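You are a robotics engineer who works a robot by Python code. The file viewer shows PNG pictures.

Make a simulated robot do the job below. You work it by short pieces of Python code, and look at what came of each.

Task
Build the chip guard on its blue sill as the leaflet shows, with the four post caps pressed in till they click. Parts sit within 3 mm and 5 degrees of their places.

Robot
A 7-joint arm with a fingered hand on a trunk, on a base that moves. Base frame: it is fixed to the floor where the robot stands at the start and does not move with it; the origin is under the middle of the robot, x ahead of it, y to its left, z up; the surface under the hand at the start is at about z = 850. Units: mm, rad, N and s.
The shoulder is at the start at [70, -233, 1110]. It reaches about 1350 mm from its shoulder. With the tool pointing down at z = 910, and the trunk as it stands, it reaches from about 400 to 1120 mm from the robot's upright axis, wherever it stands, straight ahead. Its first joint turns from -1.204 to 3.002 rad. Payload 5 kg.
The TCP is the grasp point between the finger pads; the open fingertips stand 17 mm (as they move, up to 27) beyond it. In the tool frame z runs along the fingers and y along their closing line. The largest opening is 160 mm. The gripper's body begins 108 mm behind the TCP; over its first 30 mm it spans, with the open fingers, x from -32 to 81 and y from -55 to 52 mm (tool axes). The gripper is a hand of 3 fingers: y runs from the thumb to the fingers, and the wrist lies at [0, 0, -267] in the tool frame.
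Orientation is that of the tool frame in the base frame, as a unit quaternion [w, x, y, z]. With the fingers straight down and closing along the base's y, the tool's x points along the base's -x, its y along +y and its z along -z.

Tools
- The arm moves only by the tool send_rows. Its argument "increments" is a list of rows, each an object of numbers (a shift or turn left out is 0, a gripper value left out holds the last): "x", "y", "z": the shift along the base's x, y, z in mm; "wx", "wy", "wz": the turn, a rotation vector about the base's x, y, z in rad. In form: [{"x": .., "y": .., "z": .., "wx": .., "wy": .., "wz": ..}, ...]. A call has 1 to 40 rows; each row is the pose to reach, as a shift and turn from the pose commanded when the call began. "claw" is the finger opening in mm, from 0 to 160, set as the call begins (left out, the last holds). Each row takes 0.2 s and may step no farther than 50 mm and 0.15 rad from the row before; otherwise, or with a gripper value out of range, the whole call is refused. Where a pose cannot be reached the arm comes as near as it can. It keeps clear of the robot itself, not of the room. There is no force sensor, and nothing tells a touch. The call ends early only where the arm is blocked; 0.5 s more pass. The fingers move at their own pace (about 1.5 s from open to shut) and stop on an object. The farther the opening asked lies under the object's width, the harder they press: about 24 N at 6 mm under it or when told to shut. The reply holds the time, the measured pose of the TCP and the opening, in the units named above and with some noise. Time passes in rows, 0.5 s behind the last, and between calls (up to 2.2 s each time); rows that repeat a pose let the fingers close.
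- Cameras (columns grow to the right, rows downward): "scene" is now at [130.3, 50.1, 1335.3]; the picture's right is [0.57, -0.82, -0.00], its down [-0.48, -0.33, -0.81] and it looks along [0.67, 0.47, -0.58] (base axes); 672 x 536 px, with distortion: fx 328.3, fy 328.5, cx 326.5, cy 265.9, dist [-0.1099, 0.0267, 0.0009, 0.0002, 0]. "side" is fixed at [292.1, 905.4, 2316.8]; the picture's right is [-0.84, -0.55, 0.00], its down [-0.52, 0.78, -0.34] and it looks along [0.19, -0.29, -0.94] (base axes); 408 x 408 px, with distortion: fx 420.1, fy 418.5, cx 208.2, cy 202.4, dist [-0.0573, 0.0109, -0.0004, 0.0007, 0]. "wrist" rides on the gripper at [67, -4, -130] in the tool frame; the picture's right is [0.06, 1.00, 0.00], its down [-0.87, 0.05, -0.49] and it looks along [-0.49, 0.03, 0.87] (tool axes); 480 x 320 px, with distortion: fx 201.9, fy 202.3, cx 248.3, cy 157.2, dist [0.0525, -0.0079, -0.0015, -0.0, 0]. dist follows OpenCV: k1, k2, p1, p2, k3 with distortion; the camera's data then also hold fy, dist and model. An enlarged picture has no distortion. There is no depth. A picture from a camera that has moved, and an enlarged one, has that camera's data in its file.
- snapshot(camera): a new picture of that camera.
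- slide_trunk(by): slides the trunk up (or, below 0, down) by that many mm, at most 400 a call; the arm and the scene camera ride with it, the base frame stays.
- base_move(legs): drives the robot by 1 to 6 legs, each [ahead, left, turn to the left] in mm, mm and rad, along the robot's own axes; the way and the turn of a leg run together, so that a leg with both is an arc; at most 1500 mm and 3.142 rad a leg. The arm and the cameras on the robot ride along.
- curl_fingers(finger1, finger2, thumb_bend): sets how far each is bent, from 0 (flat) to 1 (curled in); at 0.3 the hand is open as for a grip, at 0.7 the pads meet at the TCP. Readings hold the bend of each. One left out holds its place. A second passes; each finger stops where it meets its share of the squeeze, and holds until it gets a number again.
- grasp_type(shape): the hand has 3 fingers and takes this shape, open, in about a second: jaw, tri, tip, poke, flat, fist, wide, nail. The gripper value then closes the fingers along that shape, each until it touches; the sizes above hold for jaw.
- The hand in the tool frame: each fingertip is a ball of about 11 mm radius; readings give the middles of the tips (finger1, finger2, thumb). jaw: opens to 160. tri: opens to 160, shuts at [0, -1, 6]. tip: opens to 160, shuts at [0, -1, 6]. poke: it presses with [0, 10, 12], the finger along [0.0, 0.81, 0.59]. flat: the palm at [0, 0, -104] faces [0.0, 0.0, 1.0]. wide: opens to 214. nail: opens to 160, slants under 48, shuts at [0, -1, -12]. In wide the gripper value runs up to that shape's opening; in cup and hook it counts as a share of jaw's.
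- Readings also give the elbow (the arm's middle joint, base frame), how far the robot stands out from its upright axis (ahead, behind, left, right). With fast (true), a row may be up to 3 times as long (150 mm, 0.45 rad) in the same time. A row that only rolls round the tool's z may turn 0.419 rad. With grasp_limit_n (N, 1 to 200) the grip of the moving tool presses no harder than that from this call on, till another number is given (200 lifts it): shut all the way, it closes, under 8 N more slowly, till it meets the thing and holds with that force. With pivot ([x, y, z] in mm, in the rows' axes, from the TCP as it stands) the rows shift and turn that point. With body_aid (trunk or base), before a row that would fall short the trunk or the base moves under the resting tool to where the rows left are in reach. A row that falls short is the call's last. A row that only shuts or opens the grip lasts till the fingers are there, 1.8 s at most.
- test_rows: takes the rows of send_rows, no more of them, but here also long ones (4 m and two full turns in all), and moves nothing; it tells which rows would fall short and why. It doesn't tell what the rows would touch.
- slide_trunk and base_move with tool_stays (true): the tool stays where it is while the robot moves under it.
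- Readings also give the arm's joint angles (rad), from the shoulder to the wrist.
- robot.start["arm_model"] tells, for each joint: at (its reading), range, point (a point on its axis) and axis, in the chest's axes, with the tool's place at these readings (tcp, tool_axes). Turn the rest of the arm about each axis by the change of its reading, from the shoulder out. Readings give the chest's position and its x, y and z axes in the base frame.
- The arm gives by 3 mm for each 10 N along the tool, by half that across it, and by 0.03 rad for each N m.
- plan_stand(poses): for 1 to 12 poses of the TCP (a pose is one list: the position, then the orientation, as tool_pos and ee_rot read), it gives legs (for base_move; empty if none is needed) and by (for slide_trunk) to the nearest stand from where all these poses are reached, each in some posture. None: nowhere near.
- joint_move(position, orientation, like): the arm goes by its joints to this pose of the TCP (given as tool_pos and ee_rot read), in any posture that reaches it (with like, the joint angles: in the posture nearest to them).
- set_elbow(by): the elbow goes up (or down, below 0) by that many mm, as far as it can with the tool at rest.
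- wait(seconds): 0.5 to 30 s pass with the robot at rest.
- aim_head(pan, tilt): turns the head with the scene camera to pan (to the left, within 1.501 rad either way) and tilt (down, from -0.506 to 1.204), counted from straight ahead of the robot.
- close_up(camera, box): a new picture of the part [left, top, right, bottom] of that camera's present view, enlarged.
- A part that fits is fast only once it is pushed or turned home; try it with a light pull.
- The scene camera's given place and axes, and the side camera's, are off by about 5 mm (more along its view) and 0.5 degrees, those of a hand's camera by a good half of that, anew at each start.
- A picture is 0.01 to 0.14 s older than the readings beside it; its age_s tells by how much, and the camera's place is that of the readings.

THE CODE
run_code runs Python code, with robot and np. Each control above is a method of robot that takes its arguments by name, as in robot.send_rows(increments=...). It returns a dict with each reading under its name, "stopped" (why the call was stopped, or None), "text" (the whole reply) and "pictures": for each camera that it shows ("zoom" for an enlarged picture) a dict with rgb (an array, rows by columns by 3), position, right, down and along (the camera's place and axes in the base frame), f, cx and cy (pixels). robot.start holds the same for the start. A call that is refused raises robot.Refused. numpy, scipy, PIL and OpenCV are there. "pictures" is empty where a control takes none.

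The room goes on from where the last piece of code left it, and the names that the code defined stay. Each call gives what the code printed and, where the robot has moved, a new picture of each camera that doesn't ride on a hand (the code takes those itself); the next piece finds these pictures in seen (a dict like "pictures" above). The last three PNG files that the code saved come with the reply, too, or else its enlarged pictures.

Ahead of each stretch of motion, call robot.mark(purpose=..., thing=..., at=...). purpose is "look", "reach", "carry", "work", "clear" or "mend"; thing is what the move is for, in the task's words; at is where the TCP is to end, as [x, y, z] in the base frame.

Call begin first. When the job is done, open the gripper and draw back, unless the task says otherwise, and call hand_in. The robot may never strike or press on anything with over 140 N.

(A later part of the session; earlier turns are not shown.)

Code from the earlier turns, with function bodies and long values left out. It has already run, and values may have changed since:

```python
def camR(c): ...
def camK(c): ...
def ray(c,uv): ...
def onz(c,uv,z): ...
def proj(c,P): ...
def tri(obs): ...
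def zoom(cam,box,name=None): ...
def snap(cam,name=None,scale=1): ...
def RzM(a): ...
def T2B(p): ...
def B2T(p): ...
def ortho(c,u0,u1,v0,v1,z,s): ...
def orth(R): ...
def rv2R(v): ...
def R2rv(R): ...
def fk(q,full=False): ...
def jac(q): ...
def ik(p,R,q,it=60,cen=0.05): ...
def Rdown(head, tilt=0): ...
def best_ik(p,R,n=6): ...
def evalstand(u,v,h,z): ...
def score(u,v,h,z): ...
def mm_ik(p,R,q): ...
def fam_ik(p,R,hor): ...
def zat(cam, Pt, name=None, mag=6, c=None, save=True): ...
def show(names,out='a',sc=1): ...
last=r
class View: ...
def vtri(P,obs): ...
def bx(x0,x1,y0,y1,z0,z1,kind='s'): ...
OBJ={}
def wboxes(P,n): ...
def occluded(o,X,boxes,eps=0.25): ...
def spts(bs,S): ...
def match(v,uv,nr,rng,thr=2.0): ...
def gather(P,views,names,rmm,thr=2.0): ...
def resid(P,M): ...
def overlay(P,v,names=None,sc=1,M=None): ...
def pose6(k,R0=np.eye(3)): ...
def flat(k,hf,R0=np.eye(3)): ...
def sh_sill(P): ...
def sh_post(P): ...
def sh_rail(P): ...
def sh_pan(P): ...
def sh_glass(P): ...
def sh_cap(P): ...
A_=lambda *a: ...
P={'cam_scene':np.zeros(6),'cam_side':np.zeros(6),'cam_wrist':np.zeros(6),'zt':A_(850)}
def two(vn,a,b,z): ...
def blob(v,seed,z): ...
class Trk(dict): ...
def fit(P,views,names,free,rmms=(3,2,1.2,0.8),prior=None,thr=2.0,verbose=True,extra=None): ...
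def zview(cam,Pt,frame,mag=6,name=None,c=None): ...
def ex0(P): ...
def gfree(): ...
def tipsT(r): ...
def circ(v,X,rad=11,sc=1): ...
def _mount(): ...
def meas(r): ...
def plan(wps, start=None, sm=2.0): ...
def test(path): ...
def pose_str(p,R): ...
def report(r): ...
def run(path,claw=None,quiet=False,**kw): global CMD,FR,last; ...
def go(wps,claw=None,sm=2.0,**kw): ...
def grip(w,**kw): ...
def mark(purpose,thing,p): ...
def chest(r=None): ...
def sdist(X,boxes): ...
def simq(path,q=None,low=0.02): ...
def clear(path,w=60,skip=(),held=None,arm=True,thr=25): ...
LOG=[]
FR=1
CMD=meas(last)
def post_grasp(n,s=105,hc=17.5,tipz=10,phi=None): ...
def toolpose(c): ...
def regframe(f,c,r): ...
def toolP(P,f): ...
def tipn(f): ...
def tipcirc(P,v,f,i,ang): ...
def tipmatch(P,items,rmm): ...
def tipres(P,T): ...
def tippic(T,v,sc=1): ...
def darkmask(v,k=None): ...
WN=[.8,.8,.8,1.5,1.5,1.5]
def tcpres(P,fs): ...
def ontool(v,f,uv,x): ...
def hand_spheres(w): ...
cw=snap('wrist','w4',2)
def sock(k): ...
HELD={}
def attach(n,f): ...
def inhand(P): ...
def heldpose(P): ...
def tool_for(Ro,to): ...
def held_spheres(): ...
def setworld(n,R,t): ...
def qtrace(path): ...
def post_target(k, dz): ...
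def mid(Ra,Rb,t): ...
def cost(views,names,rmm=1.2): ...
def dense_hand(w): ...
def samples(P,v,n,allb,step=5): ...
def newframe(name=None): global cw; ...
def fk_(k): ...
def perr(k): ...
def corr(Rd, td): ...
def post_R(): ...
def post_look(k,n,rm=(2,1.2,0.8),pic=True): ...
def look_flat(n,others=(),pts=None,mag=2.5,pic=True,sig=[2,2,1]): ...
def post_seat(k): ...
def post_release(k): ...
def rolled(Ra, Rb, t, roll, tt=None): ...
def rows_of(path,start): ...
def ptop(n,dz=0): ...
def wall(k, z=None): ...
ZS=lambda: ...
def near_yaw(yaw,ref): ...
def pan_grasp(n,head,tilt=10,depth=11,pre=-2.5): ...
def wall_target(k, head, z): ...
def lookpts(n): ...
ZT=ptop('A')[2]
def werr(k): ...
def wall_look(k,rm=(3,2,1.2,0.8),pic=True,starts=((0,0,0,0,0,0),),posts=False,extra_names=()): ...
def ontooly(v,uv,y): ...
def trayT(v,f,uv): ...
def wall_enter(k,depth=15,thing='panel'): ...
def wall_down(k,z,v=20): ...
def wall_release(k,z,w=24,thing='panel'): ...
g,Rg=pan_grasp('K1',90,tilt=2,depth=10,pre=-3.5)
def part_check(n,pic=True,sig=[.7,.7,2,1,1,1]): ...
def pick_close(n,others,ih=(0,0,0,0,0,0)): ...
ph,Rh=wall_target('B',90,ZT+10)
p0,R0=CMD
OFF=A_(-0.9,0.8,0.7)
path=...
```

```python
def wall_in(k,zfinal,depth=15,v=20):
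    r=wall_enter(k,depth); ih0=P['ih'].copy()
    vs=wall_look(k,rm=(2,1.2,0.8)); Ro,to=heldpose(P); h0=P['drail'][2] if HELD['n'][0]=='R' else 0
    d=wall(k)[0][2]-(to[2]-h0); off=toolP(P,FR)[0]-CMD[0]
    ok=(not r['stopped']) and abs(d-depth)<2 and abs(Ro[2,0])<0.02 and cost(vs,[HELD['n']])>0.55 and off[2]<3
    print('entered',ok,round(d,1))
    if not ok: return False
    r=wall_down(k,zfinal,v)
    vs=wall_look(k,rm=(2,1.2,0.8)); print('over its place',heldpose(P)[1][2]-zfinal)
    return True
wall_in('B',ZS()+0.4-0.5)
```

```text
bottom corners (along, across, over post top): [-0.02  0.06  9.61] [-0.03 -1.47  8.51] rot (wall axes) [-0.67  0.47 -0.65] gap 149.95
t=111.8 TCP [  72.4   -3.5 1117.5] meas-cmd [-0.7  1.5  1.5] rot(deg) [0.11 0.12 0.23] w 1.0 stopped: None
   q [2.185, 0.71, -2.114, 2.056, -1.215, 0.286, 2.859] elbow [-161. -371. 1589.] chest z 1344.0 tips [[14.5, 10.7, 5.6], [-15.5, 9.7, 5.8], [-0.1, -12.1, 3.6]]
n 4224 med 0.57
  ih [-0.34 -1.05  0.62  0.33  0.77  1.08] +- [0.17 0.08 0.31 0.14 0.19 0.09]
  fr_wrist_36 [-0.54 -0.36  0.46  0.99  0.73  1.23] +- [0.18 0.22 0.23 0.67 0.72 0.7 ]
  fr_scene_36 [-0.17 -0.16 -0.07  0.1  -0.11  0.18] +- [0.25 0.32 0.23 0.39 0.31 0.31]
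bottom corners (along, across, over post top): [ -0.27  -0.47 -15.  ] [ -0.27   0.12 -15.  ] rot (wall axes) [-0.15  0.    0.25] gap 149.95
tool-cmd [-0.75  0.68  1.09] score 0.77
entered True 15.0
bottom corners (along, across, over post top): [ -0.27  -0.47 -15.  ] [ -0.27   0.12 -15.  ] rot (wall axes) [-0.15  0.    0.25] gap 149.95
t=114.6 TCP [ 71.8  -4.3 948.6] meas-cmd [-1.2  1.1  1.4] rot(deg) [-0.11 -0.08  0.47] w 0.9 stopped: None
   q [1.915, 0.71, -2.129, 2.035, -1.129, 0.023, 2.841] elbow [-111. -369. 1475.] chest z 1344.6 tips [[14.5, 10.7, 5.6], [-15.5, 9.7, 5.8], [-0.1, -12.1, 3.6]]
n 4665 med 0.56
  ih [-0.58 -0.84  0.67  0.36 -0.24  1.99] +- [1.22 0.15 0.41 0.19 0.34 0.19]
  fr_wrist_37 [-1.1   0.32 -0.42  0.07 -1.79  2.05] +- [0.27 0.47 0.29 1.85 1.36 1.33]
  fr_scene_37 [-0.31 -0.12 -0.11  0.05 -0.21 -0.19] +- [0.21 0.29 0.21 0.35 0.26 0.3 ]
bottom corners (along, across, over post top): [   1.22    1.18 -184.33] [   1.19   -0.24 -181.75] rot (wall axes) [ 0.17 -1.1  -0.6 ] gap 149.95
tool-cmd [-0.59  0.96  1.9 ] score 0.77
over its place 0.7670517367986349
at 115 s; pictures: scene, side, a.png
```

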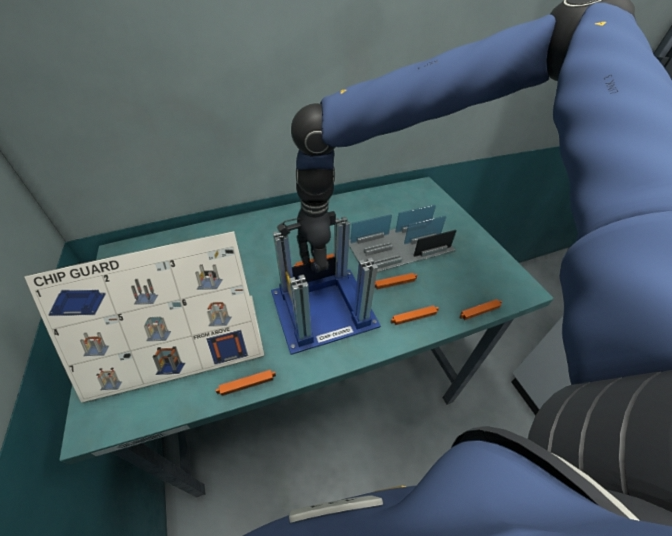

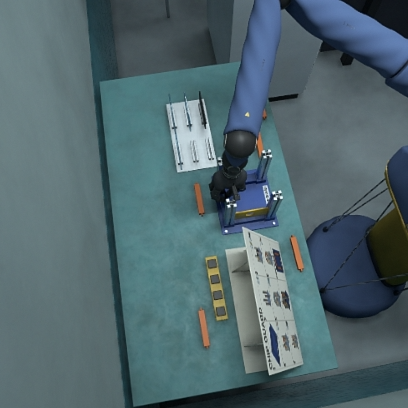

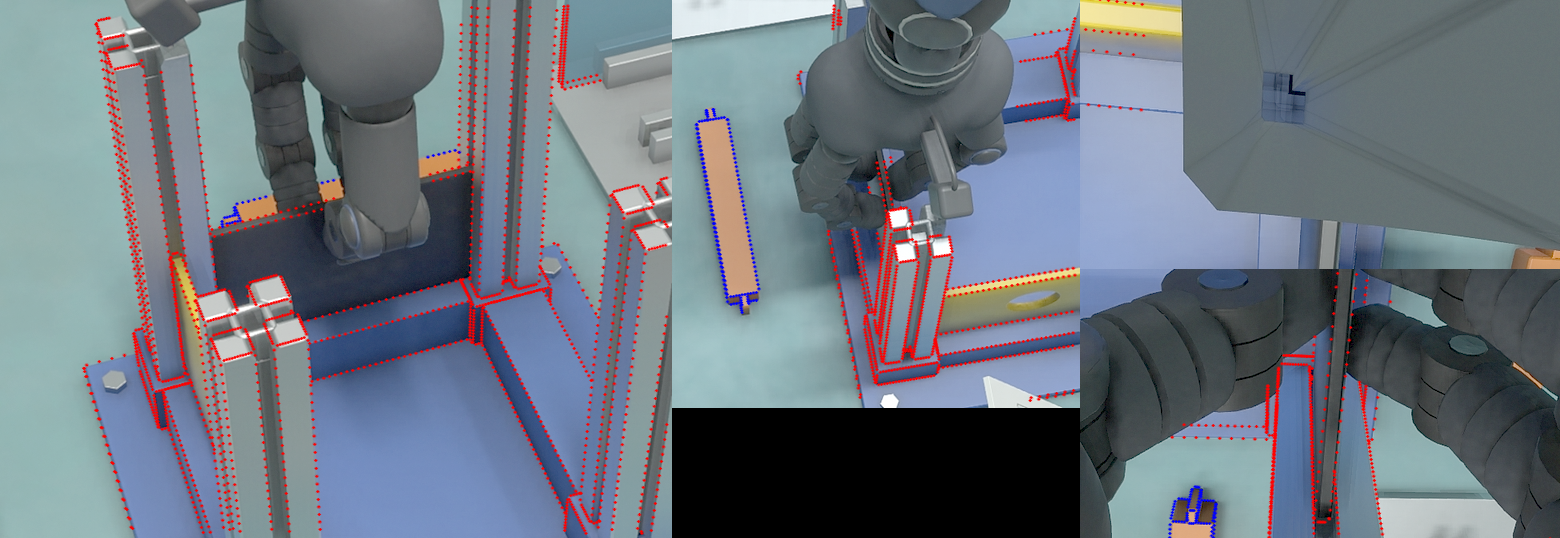

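```python
wall_release('B',ZS()+0.4,thing='black panel')
def to_panel(n,head,thing,via=None,tilt=2,depth=10,ztop=1115,doit=True):
    p0,R0=CMD; g,Rg=pan_grasp(n,head,tilt=tilt,depth=depth,pre=-3.5); up=A_(p0[0],p0[1],max(ztop,p0[2]+35))
    via=A_(*(0.55*g[:2]+0.45*p0[:2]),ztop+10) if via is None else via
    path=plan([(p0+A_(0,0,30),R0,25),(up,R0,42),(via,mid(R0,Rg,0.6)),(g-OFF+A_(0,0,110),Rg),(g-OFF+A_(0,0,25),Rg,40),(g-OFF,Rg,14)])
    print(clear(path,24,thr=30)); tx=test(path); print(tx)
    if doit and tx.startswith('every'):
        mark('reach',thing,g); run(path)
        oth=[m for m in('K1','K2','G1','G2','G3','R3','R2','R4') if m!=n and 'w'+m not in P]
        vs,off=look_flat(n,oth,pts=lookpts(n)); print('tool - grasp',toolP(P,FR)[0]-pan_grasp(n,head,tilt=tilt,depth=depth,pre=-3.5)[0])
    return path
OFF=A_(-1.1,0.9,0.9)
path=to_panel('K2',90,'black panel',doit=False); print(qtrace(path)[::3])
```

```text
bottom corners (along, across, over post top): [   1.22    1.18 -184.33] [   1.19   -0.24 -181.75] rot (wall axes) [ 0.17 -1.1  -0.6 ] gap 149.95
t=115.7 TCP [ 71.4  -2.9 948. ] meas-cmd [-1.5  2.5  0.8] rot(deg) [-0.15  0.02  0.36] w 24.3 stopped: None
   q [1.915, 0.71, -2.129, 2.035, -1.129, 0.023, 2.841] elbow [-111. -369. 1475.] chest z 1344.5 tips [[15.0, 22.4, 6.6], [-14.6, 22.7, 7.2], [-0.4, -23.6, 4.9]]
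20 rows; near: {('hand', 'B'): (26.0, 0), ('hand', 'C'): (8.0, 0), ('hand', 'K1'): (7.9, 0), ('hand', 'K2'): (8.7, 19), ('hand', 'G2'): (7.4, 19)}
   sim q [ 2.02  1.19 -2.33  1.71 -1.15  0.11  2.09] elbow [-307. -550. 1422.] maxerr 0.000
every row is in reach
[[   1.91    0.71   -2.13    2.02   -1.13    0.03    2.84 -110.82 -374.28 1475.06    0.  ]
 [   2.04    0.73   -2.08    2.05   -1.21    0.16    2.85 -135.32 -381.33 1527.14    0.  ]
 [   2.15    0.82   -2.08    2.03   -1.3     0.26    2.74 -186.85 -424.44 1551.83    0.  ]
 [   2.22    1.     -2.16    1.96   -1.36    0.26    2.48 -259.02 -494.81 1524.77    0.  ]
 [   2.2     1.14   -2.24    1.84   -1.36    0.21    2.24 -306.43 -537.25 1479.64    0.  ]
 [   2.12    1.2    -2.3     1.73   -1.26    0.15    2.08 -321.33 -553.25 1441.7     0.  ]
 [   2.02    1.19   -2.32    1.71   -1.15    0.12    2.09 -307.81 -550.22 1422.62    0.  ]]
at 116 s; pictures: scene, side
```

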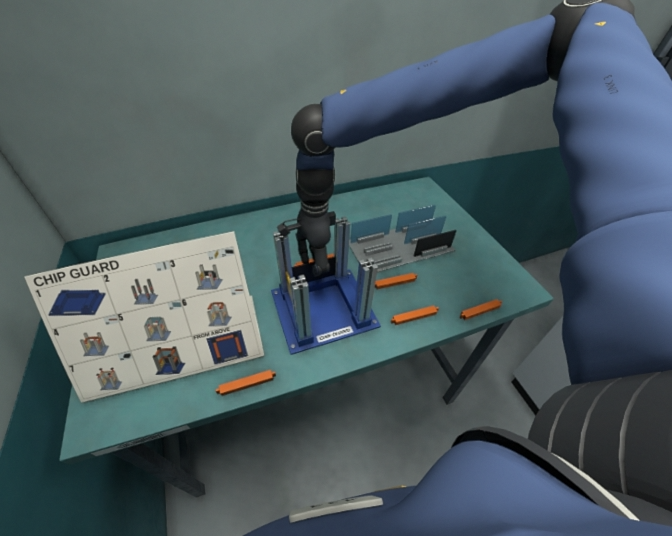

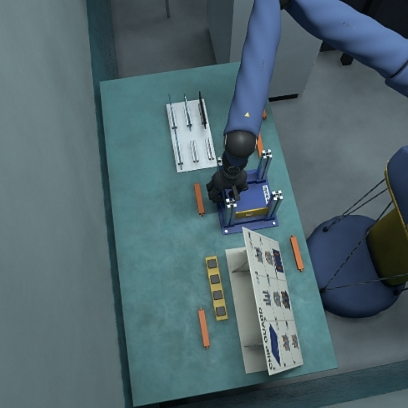

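```python
path=to_panel('K2',90,'black panel'); part_check('K1')
```

```text
20 rows; near: {('hand', 'B'): (26.0, 0), ('hand', 'C'): (8.0, 0), ('hand', 'K1'): (7.9, 0), ('hand', 'K2'): (8.7, 19), ('hand', 'G2'): (7.4, 19)}
   sim q [ 2.02  1.19 -2.33  1.71 -1.15  0.11  2.09] elbow [-307. -550. 1422.] maxerr 0.000
every row is in reach
t=120.2 TCP [  92.2 -395.3  919.9] meas-cmd [-0.   0.  -0.2] rot(deg) [-0.11 -0.06  0.21] w 24.6 stopped: None
   q [1.92, 1.22, -2.176, 1.717, -1.211, 0.07, 2.072] elbow [-316. -553. 1404.] chest z 1347.2 tips [[15.0, 22.4, 6.6], [-14.6, 22.7, 7.2], [0.1, -23.9, 4.2]]
n 454 med 0.59
  fr_wrist_39 [-1.26  0.35 -0.1   0.28 -0.26 -0.2 ] +- [0.3  0.34 0.27 1.69 1.44 1.31]
  K2 [  91.66 -394.32   90.64] +- [0.19 0.25 0.1 ]
moved [ 0.24 -0.14 -0.13] tool-cmd [-0.84 -0.04 -0.4 ] [-0.27 -0.13  0.11] score 0.77
tool - grasp [ 0.02 -0.81 -1.3 ]
K1 shift from its place [-0.37 -0.    1.4  -0.17  0.07  0.16] score 0.92
at 120 s; pictures: scene, side, a.png, b.png
```

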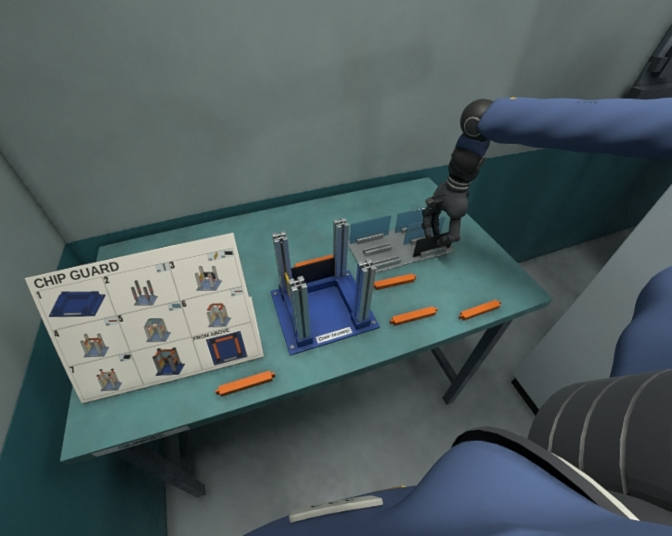

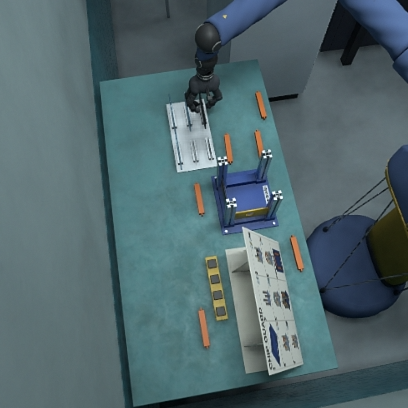

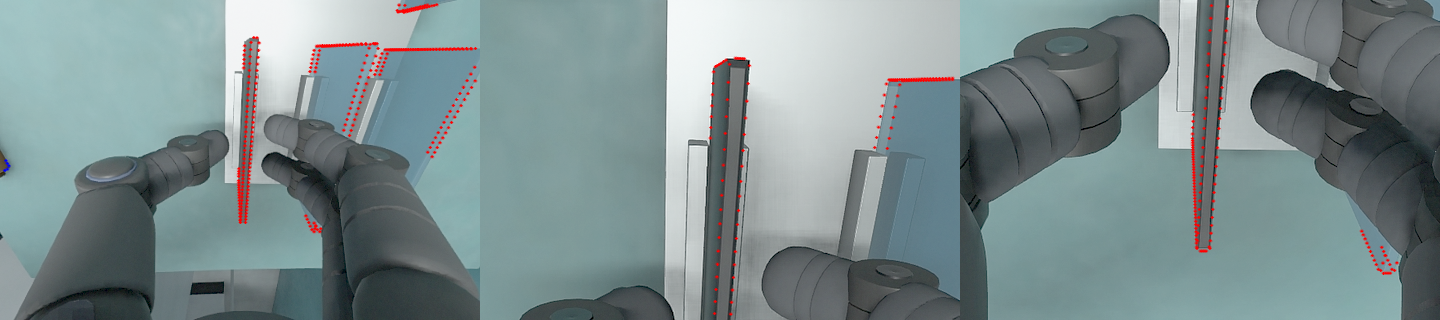

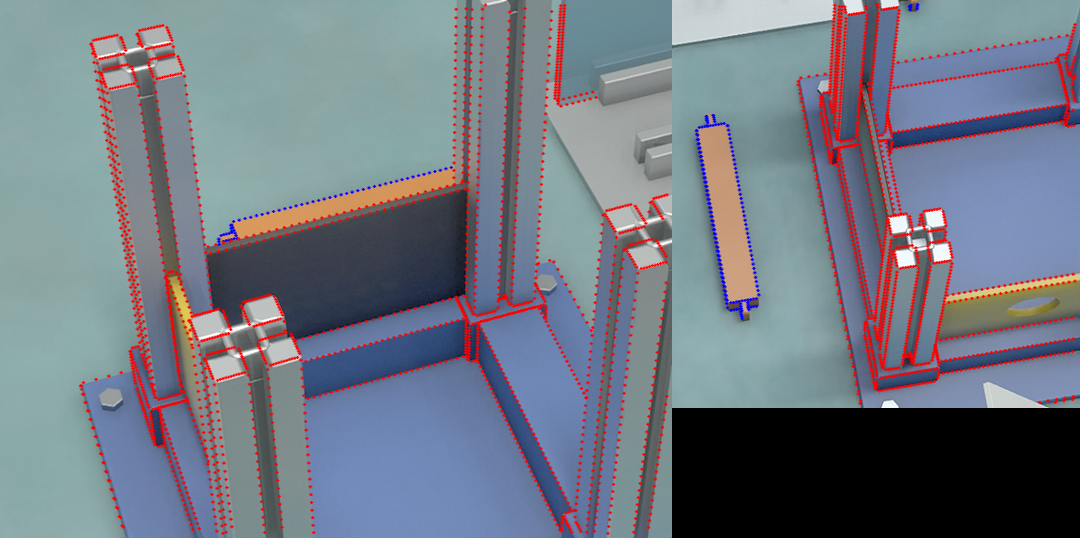

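```python
foot=zview('scene',[72,-50,886],FR,18)
pick_close('K2',['G1','G2','G3','R4'],ih=(0,0,0,0.8,0.3,0))
show([overlay(P,foot,names=['R1'])],'c')
def carry_wall(k,head,thing,vias,zfinal,hover=10,lift=30,doit=True,starts=(-2,0,2)):
    n=HELD['n']; h0=P['drail'][2] if n[0]=='R' else 0
    ph,Rh=wall_target(k,head,ZT+hover+h0); p0,R0=CMD
    wps=[(p0+A_(0,0,lift),R0,15 if n[0]!='R' else 25)]+[(A_(v_[0],v_[1],ph[2]+v_[2]),mid(R0,Rh,v_[3]),42) for v_ in vias]+[(ph-OFF+A_(0,0,18),Rh,42),(ph-OFF,Rh,15)]
    path=plan(wps); print(clear(path,last['grip_width'],skip=(n,),held=held_spheres(),thr=40)); tx=test(path); print(tx)
    if doit and tx.startswith('every'):
        mark('carry',thing,wall_target(k,head,zfinal)[0]); run(path)
        return wall_look(k,starts=[(0,0,0,a,0,0) for a in starts])
    return path
OFF=A_(-0.8,0.7,0.8)
path=carry_wall('R',180,'black panel',[(60,-320,-60,0.3),(10,-170,25,0.75)],ZS(),doit=False); print(qtrace(path)[::3])
```

```text
t=121.9 TCP [  92.2 -395.3  919.7] meas-cmd [-0.   0.  -0.4] rot(deg) [-0.11 -0.06  0.21] w 3.4 stopped: None
   q [1.922, 1.22, -2.176, 1.719, -1.211, 0.07, 2.072] elbow [-316. -553. 1404.] chest z 1347.1 tips [[14.9, 9.2, 6.5], [-14.1, 10.5, 5.9], [0.6, -11.4, 4.2]]
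n 224 med 0.57
  ih [-0.04  0.    0.33  0.47  0.24  0.14] +- [0.26 0.08 0.81 0.21 0.58 0.1 ]
score 0.8
17 rows; near: {('hand', 'G2'): (14.9, 0), ('hand', 'rack'): (34.4, 0), ('held', 'rack'): (-10.9, 0), ('held', 'table'): (8.5, 0), ('held', 'A'): (9.5, 16), ('held', 'B'): (9.4, 16)}
   sim q [ 2.17  0.93 -2.01  2.15 -1.36  0.37  1.2 ] elbow [-228. -471. 1536.] maxerr 0.000
every row is in reach
[[   1.92    1.21   -2.18    1.7    -1.21    0.08    2.07 -311.8  -557.55 1401.08    0.  ]
 [   2.01    1.22   -2.15    1.77   -1.31    0.11    1.98 -322.46 -560.14 1419.59    0.  ]
 [   2.14    1.2    -2.1     1.9    -1.44    0.21    1.74 -325.17 -555.02 1454.98    0.  ]
 [   2.21    1.13   -2.07    2.03   -1.46    0.31    1.53 -303.96 -535.44 1491.69    0.  ]
 [   2.22    1.02   -2.02    2.11   -1.43    0.39    1.32 -265.63 -500.86 1528.01    0.  ]
 [   2.18    0.93   -2.      2.15   -1.37    0.38    1.2  -228.83 -471.11 1537.39    0.  ]]
at 122 s; pictures: scene, side, b.png, c.png
```

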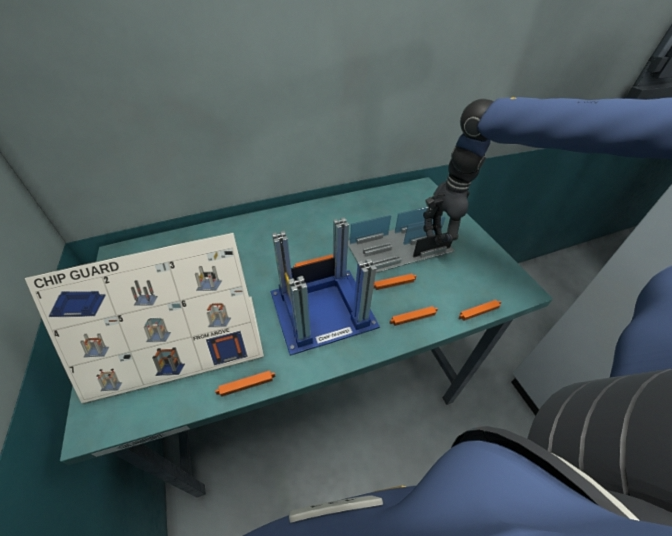

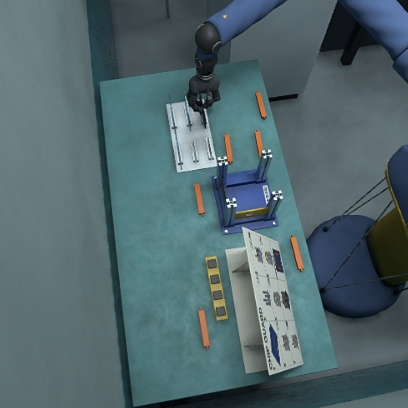

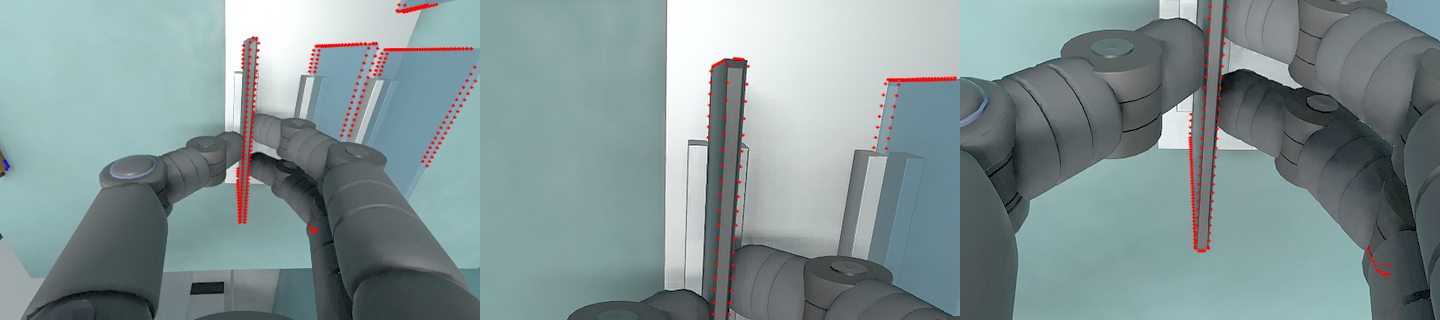

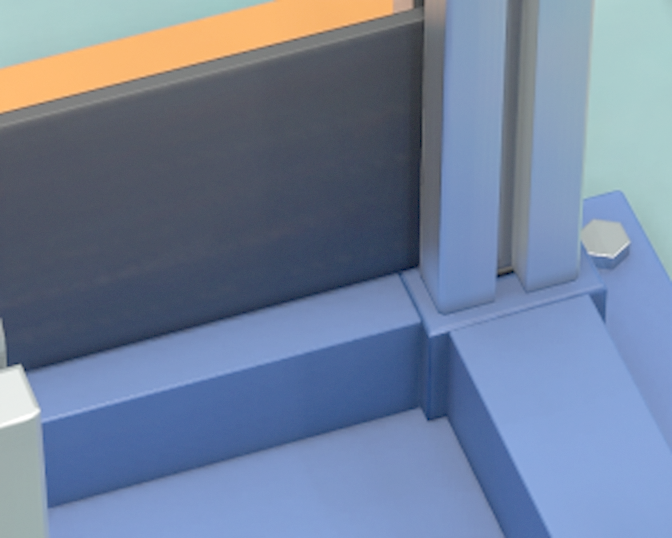

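```python
vs=carry_wall('R',180,'black panel',[(60,-320,-60,0.3),(10,-170,25,0.75)],ZS())
```

```text
17 rows; near: {('hand', 'G2'): (14.9, 0), ('hand', 'rack'): (34.4, 0), ('held', 'rack'): (-10.9, 0), ('held', 'table'): (8.5, 0), ('held', 'A'): (9.5, 16), ('held', 'B'): (9.4, 16)}
   sim q [ 2.17  0.93 -2.01  2.15 -1.36  0.37  1.2 ] elbow [-228. -471. 1536.] maxerr 0.000
every row is in reach
t=125.7 TCP [  -1.   -80.1 1140.5] meas-cmd [-0.1  0.7  0.9] rot(deg) [0.22 0.11 0.05] w 2.8 stopped: None
   q [2.306, 0.901, -2.18, 2.168, -1.246, 0.405, 1.22] elbow [-245. -451. 1581.] chest z 1347.8 tips [[14.9, 9.2, 6.5], [-14.6, 9.7, 5.1], [0.6, -11.4, 4.2]]
  start (0, 0, 0, -2, 0, 0) [-0.09 -0.07  0.46  0.59  0.42  0.  ] 0.721
  start (0, 0, 0, 0, 0, 0) [-0.09 -0.06  0.47  0.6   0.42  0.  ] 0.72
  start (0, 0, 0, 2, 0, 0) [-0.09 -0.07  0.48  0.6   0.42  0.  ] 0.72
n 4063 med 0.58
  ih [-0.07 -0.06  0.48  0.61  0.42  0.01] +- [0.18 0.08 0.33 0.11 0.23 0.09]
  fr_wrist_41 [-0.19  0.3  -0.75 -1.26  1.91 -1.23] +- [0.19 0.25 0.25 0.77 0.63 0.84]
  fr_scene_41 [-0.24 -0.25 -0.33  0.06 -0.13  0.01] +- [0.25 0.32 0.25 0.39 0.31 0.33]
bottom corners (along, across, over post top): [ 0.14  0.51 10.34] [ 0.14  0.77 10.22] rot (wall axes) [1.01 0.05 0.11] gap 149.92
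tool-cmd [-0.62  0.34  1.24] score 0.72
at 126 s; pictures: scene, side, a.png
```

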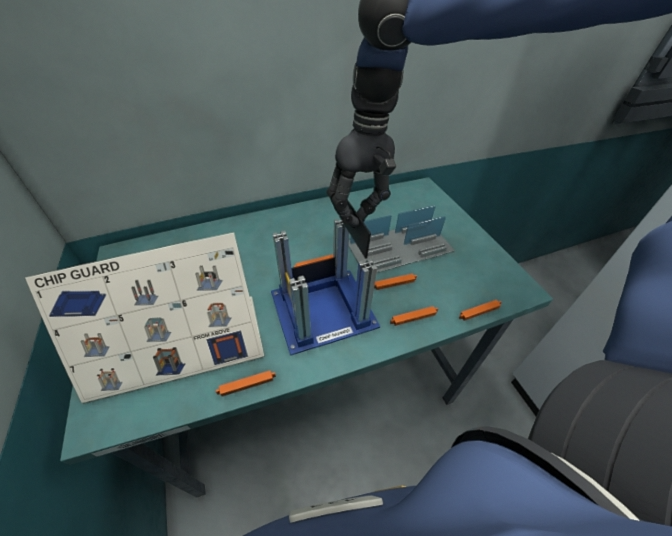

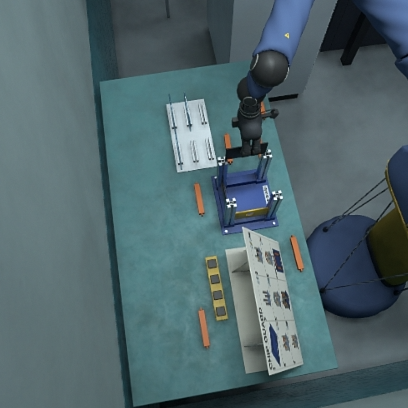

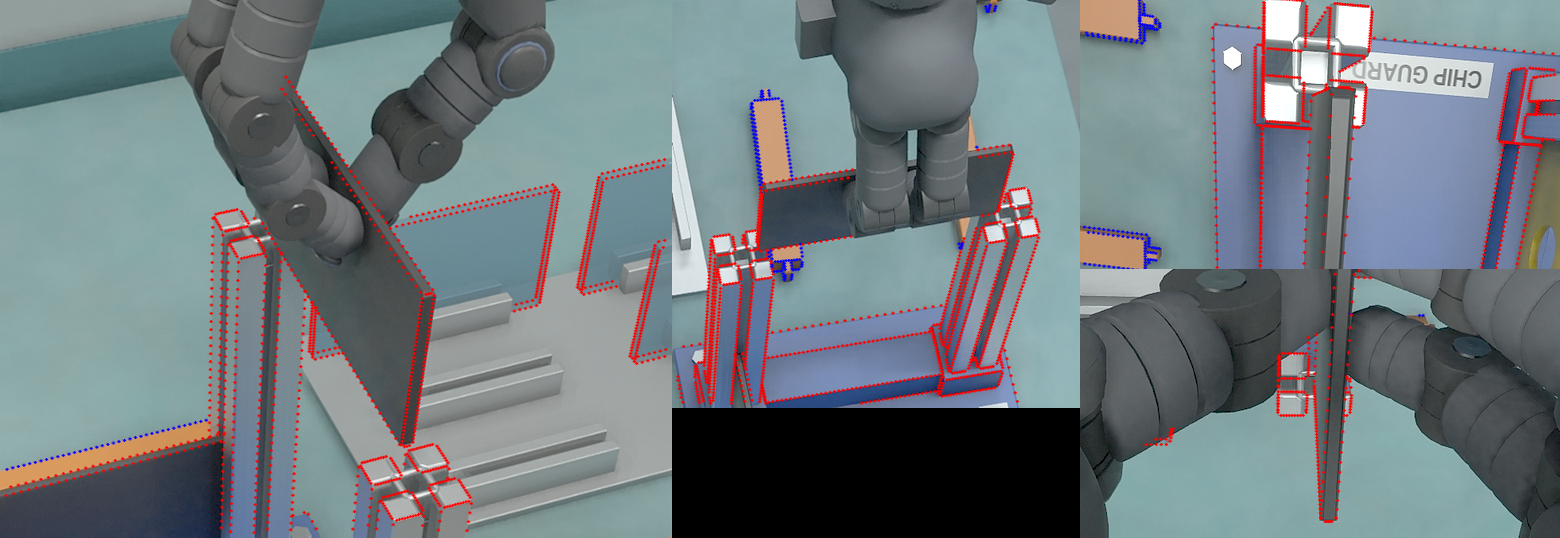

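```python
wall_in('R',ZS()+0.5)
```

```text
bottom corners (along, across, over post top): [ 0.14  0.51 10.34] [ 0.14  0.77 10.22] rot (wall axes) [1.01 0.05 0.11] gap 149.92
t=127.4 TCP [  -2.8  -79.7 1115.4] meas-cmd [-1.8  0.5  1.1] rot(deg) [ 0.23 -0.19  0.26] w 2.8 stopped: None
   q [2.279, 0.89, -2.201, 2.18, -1.223, 0.354, 1.236] elbow [-234. -449. 1578.] chest z 1345.8 tips [[14.9, 9.2, 6.5], [-14.6, 9.7, 5.1], [0.6, -11.4, 4.2]]
n 4223 med 0.59
  ih [-0.01 -0.07  0.54  0.77  0.4   0.08] +- [0.18 0.08 0.32 0.12 0.29 0.09]
  fr_wrist_42 [ 0.16 -0.49 -0.23 -0.15  0.4  -1.98] +- [0.17 0.23 0.2  0.87 0.62 0.73]
  fr_scene_42 [-0.24 -0.17 -0.42 -0.02 -0.15 -0.09] +- [0.24 0.31 0.25 0.38 0.3  0.33]
bottom corners (along, across, over post top): [ -0.48   0.07 -16.15] [ -0.48   0.25 -15.03] rot (wall axes) [-0.13 -0.48  0.07] gap 149.92
tool-cmd [-1.56  0.63  0.71] score 0.69
entered True 15.6
bottom corners (along, across, over post top): [ -0.48   0.07 -16.15] [ -0.48   0.25 -15.03] rot (wall axes) [-0.13 -0.48  0.07] gap 149.92
t=129.9 TCP [ -1.3 -79.2 948.6] meas-cmd [-1.2  1.3  1.4] rot(deg) [-0.04 -0.11  0.25] w 3.0 stopped: None
   q [1.936, 0.908, -2.155, 2.143, -1.154, 0.077, 1.197] elbow [-183. -454. 1463.] chest z 1347.9 tips [[14.9, 9.2, 6.5], [-14.7, 10.5, 6.1], [0.4, -10.8, 4.1]]
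n 4099 med 0.55
  ih [ 0.45  0.1  -1.73  0.65  2.23  0.84] +- [0.82 0.12 0.55 0.16 0.61 0.16]
  fr_wrist_43 [-0.05  0.16 -1.37 -0.82 -1.64 -0.55] +- [0.34 0.59 0.47 2.49 1.62 1.73]
  fr_scene_43 [-0.24 -0.11 -0.06  0.09 -0.2  -0.2 ] +- [0.24 0.3  0.23 0.37 0.31 0.35]
bottom corners (along, across, over post top): [  -2.31    0.75 -178.07] [  -2.4    -0.44 -182.66] rot (wall axes) [-0.1   1.95 -0.51] gap 149.92
tool-cmd [-1.43  0.81  0.67] score 0.72
over its place 2.3039941326943563
at 130 s; pictures: scene, side, a.png
```

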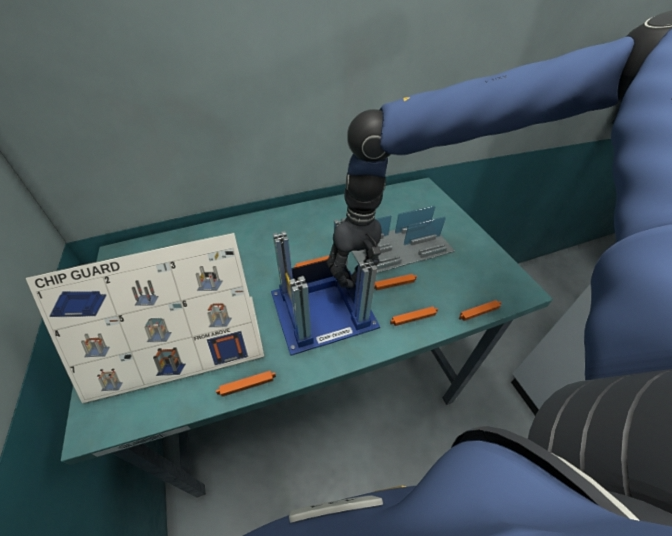

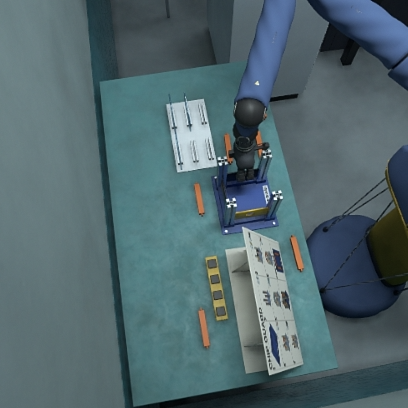

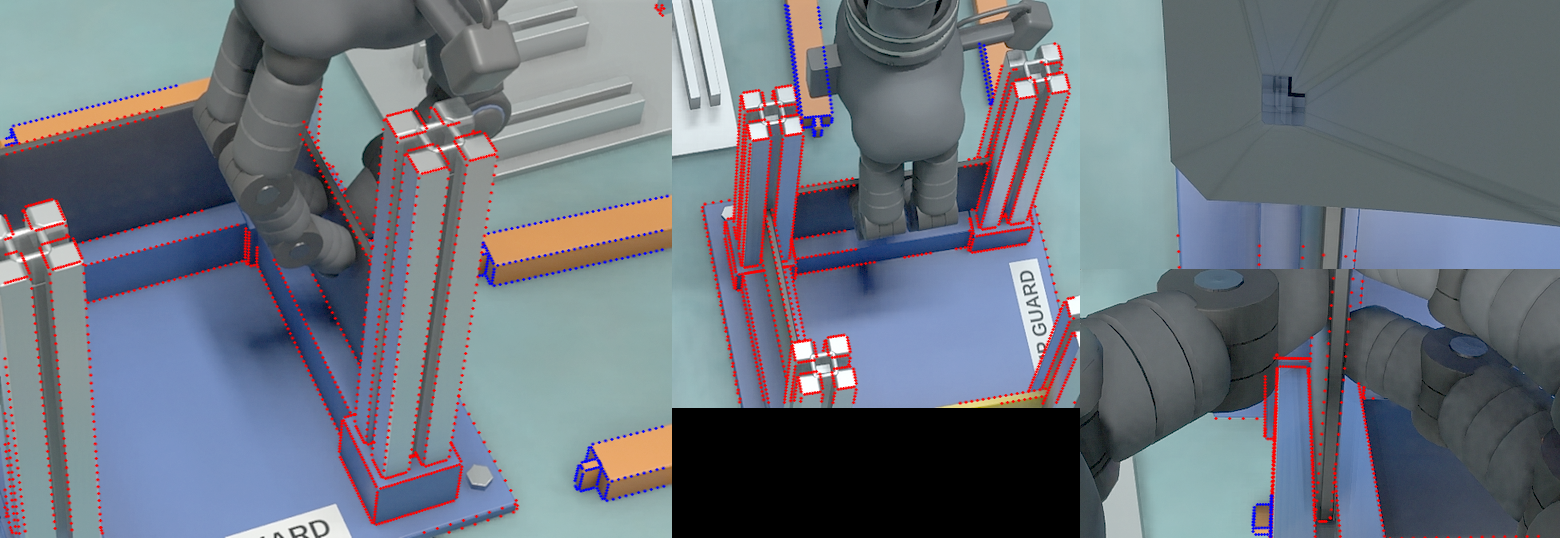

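```python
wall_release('R',ZS()+1.6,w=36,thing='black panel')
def rail_grasp(n,head,lean=0):
    R,t=OBJ[n][1](P); Rg=Rdown(near_yaw(P[n][2],head))@rv2R([np.radians(lean),0,0])
    return A_(t[0],t[1],P['zt'][0]+10.8+abs(np.sin(np.radians(lean)))*20)-Rg@A_(0,0,6),Rg
def to_rail(n,head,vias,lean=0,ztop=1112,doit=True,w=38,zpre=110):
    p0,R0=CMD; g,Rg=rail_grasp(n,head,lean); up=A_(p0[0],p0[1],max(ztop,p0[2]+40))
    wps=[(p0+A_(0,0,25),R0,25),(up,R0,42)]+[(A_(*v_[:3]),mid(R0,Rg,v_[3])) for v_ in vias]+[(g-OFF+A_(0,0,zpre),Rg),(g-OFF+A_(0,0,22),Rg,40),(g-OFF,Rg,11)]
    path=plan(wps); print(clear(path,w,thr=30)); tx=test(path); print(tx)
    if doit and tx.startswith('every'):
        mark('reach','rail',g); run(path,claw=w if abs(last['grip_width']-w)>3 else None)
        oth=[m for m in('G1','G2','G3','R1','R2','R3','R4','R5','R6','c1','c2','c3','c4') if m!=n and 'w'+m not in P]+['sill']
        vs,off=look_flat(n,oth,pts=lookpts(n)); print('tool - grasp',toolP(P,FR)[0]-rail_grasp(n,head,lean)[0])
    return path
OFF=A_(-1.0,0.5,0.2)
path=to_rail('R2',90,[(-50,-170,1115,0.5)],doit=False); print(qtrace(path)[::3])
```

```text
bottom corners (along, across, over post top): [  -2.31    0.75 -178.07] [  -2.4    -0.44 -182.66] rot (wall axes) [-0.1   1.95 -0.51] gap 149.92
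t=131.3 TCP [ -1.1 -79.2 948.5] meas-cmd [-1.   1.2  1.3] rot(deg) [ 0.06 -0.15  0.25] w 37.3 stopped: None
   q [1.936, 0.908, -2.155, 2.143, -1.154, 0.077, 1.196] elbow [-183. -454. 1463.] chest z 1347.9 tips [[15.0, 28.6, 6.6], [-15.6, 28.5, 5.2], [0.4, -29.9, 4.6]]
23 rows; near: {('hand', 'A'): (9.2, 0), ('hand', 'B'): (24.1, 0), ('hand', 'K2'): (16.6, 0), ('hand', 'R2'): (8.2, 22), ('hand', 'table'): (-1.2, 22)}
   sim q [ 1.89  1.21 -2.28  2.25 -1.18 -0.17  2.62] elbow [-311. -555. 1392.] maxerr 0.000
every row is in reach
[[   1.94    0.9    -2.15    2.13   -1.16    0.09    1.19 -181.78 -457.15 1460.58    0.  ]
 [   2.08    0.92   -2.1     2.15   -1.26    0.24    1.21 -207.2  -463.05 1509.12    0.  ]
 [   2.18    0.97   -2.07    2.18   -1.35    0.32    1.4  -242.31 -482.58 1527.92    0.  ]
 [   2.21    1.07   -2.08    2.23   -1.4     0.3     1.74 -282.91 -515.12 1511.08    0.  ]
 [   2.2     1.15   -2.11    2.28   -1.42    0.23    2.11 -313.01 -540.03 1482.37    0.  ]
 [   2.12    1.22   -2.16    2.31   -1.39    0.09    2.48 -331.2  -557.05 1445.14    0.  ]
 [   1.99    1.24   -2.24    2.29   -1.28   -0.08    2.66 -329.24 -561.62 1410.59    0.  ]
 [   1.89    1.21   -2.27    2.25   -1.19   -0.16    2.62 -312.19 -555.74 1393.09    0.  ]]
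at 131 s; pictures: scene, side
```

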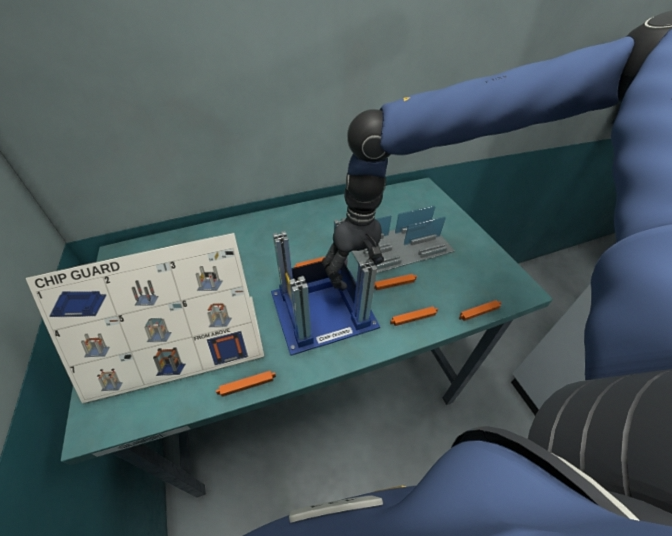

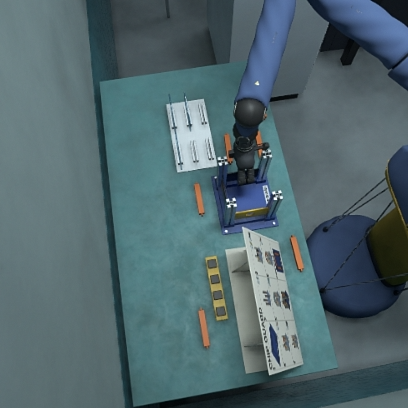

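```python
path=to_rail('R2',90,[(-50,-170,1115,0.5)]); part_check('K2')
```

```text
23 rows; near: {('hand', 'A'): (9.2, 0), ('hand', 'B'): (24.1, 0), ('hand', 'K2'): (16.6, 0), ('hand', 'R2'): (8.2, 22), ('hand', 'table'): (-1.2, 22)}
   sim q [ 1.89  1.21 -2.28  2.25 -1.18 -0.17  2.62] elbow [-311. -555. 1392.] maxerr 0.000
every row is in reach
t=136.4 TCP [-106.  -221.3  868. ] meas-cmd [-0.9  0.1  0.4] rot(deg) [-0.09  0.21  0.19] w 37.6 stopped: None
   q [1.833, 1.229, -2.197, 2.262, -1.225, -0.173, 2.628] elbow [-317. -554. 1384.] chest z 1346.4 tips [[15.0, 28.6, 6.6], [-15.6, 28.5, 5.2], [0.4, -29.9, 4.6]]
n 439 med 0.5
  fr_wrist_45 [ 0.96 -0.45 -0.06 -0.4  -0.91 -0.11] +- [0.37 0.35 0.21 1.66 1.64 1.14]
  R2 [-106.05 -221.     87.46] +- [0.19 0.21 0.1 ]
moved [ 0.04 -0.07 -0.02] tool-cmd [-1.47  0.11  0.64] [-0.12  0.05  0.23] score 0.88
tool - grasp [-0.51 -0.32  0.44]
K2 shift from its place [ 0.08 -0.16  0.55  0.23  0.09  0.1 ] score 0.85
at 136 s; pictures: scene, side, a.png, b.png
```

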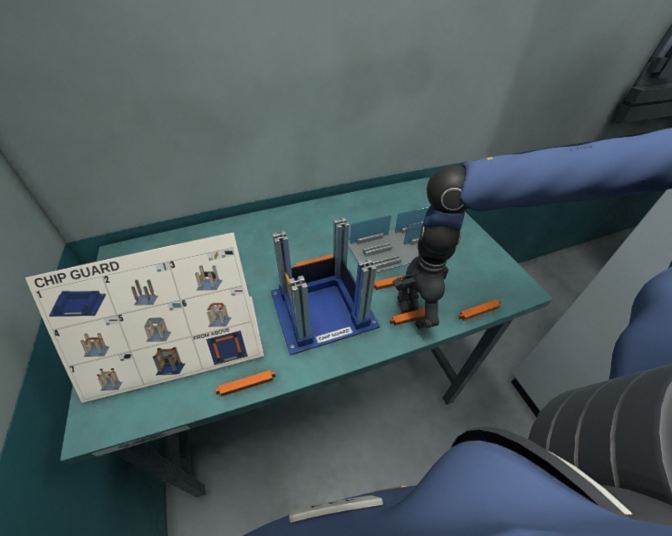

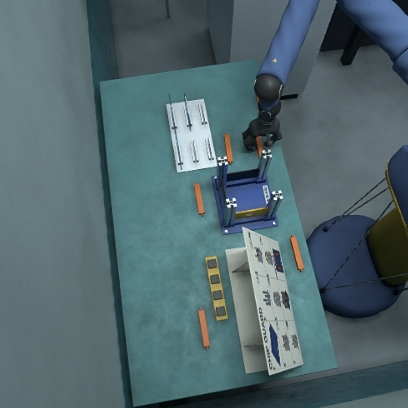

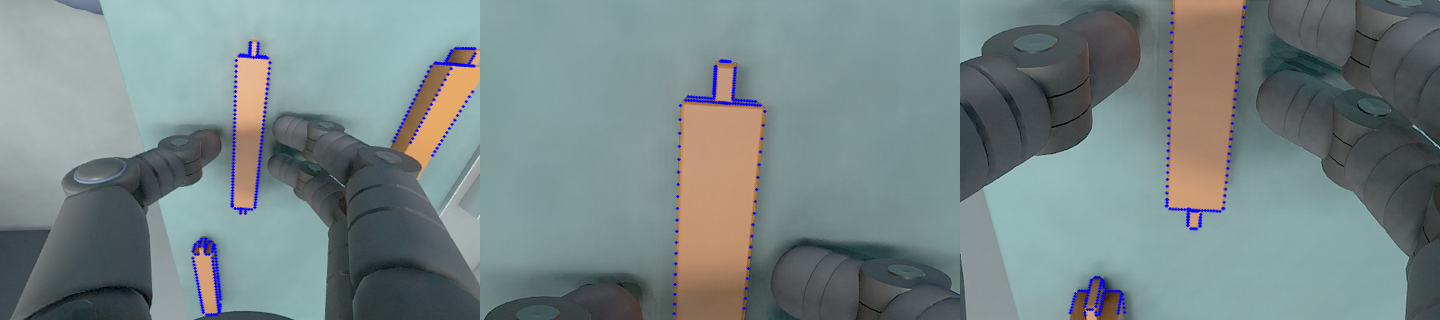

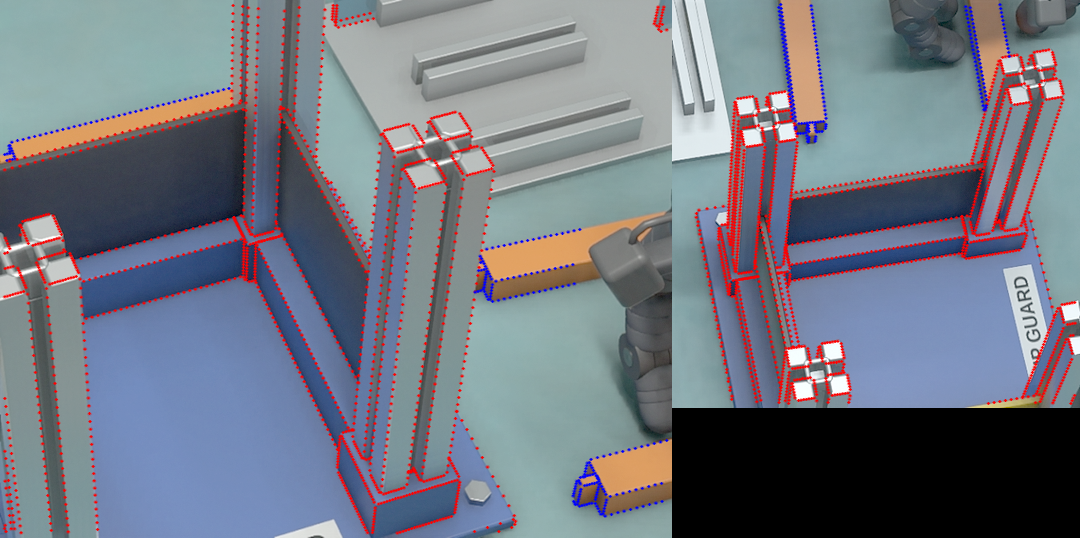

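```python
pick_close('R2',['R3','R4','sill'])
OFF=A_(-1.0,0.5,0.9)
ZP=ZS()+1.9+P['dpan'][2]+0.3; print(ZP)
path=carry_wall('R',180,'rail',[(-90,-200,-30,0.4),(-35,-130,25,0.8)],ZP+8,doit=False)
```

```text
t=137.3 TCP [-107.3 -221.   870.7] meas-cmd [-2.2  0.5  3.1] rot(deg) [-0.02  0.36  0.19] w 14.4 stopped: None
   q [1.834, 1.227, -2.197, 2.262, -1.227, -0.168, 2.628] elbow [-317. -554. 1384.] chest z 1346.5 tips [[14.3, 19.6, 7.1], [-15.2, 19.4, 6.4], [-0.6, -20.6, 6.2]]
n 241 med 0.52
  ih [ 0.22 -0.82 -0.41 -0.5   0.08  0.  ] +- [0.12 0.09 0.53 1.1  0.5  0.1 ]
score 0.88
954.8264053417577
17 rows; near: {('hand', 'A'): (35.0, 10), ('hand', 'table'): (5.1, 0), ('held', 'sill'): (29.6, 0), ('held', 'table'): (4.6, 0), ('held', 'A'): (9.3, 16), ('held', 'B'): (9.1, 16), ('hand', 'B'): (38.5, 16)}
   sim q [ 2.11  0.88 -2.03  2.17 -1.37  0.25  1.26] elbow [-201. -449. 1528.] maxerr 0.000
every row is in reach
at 137 s; pictures: scene, side, b.png
```

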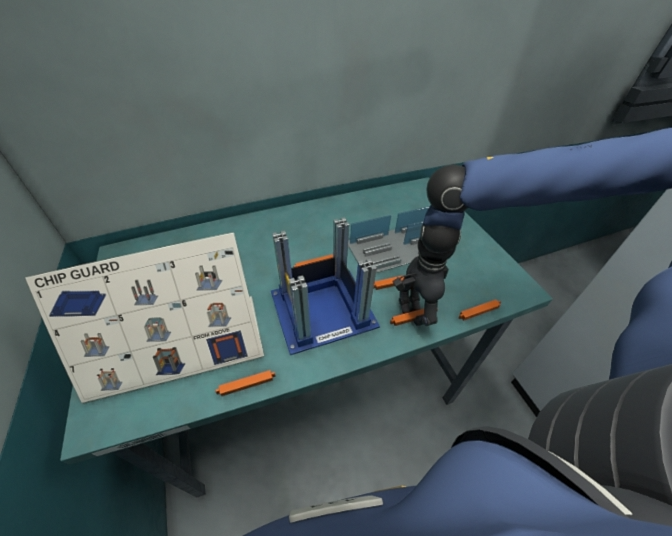

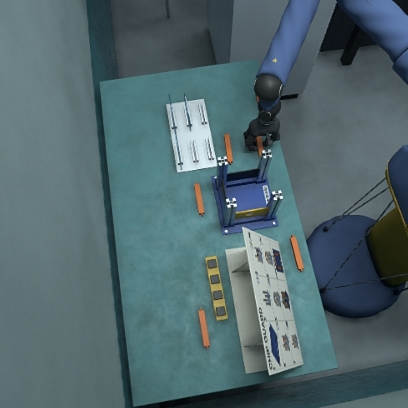

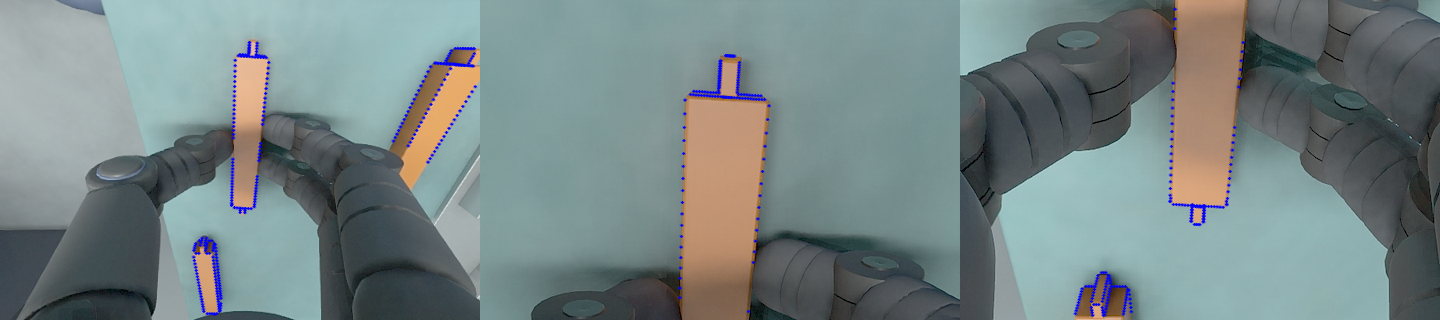

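```python
p,R=toolP(P,FR); print(p,p-CMD[0]); print(last['bend'],[l[3]['bend'] for l in LOG[-3:]],[ (l[3]['grip_width'],l[3]['fingertips']) for l in LOG[-3:]])
a=zview('scene',p+A_(0,0,0),FR,14); b=zview('wrist',p+A_(0,0,-4),FR,4,c=cw)
X=p+np.array(last['fingertips'])@R.T
show([circ(a,X[2:],11.7),circ(b,X,10.5,sc=1.6)],'a')
```

```text
[-106.79 -221.17  869.35] [-1.69  0.26  1.73]
[0.65, 0.65, 0.67] [[0.61, 0.61, 0.6], [0.61, 0.61, 0.6], [0.65, 0.65, 0.67]] [(37.3, [[15.0, 28.6, 6.6], [-15.6, 28.5, 5.2], [0.4, -29.9, 4.6]]), (37.6, [[15.0, 28.6, 6.6], [-15.6, 28.5, 5.2], [0.4, -29.9, 4.6]]), (14.4, [[14.3, 19.6, 7.1], [-15.2, 19.4, 6.4], [-0.6, -20.6, 6.2]])]
at 137 s; pictures: a.png
```

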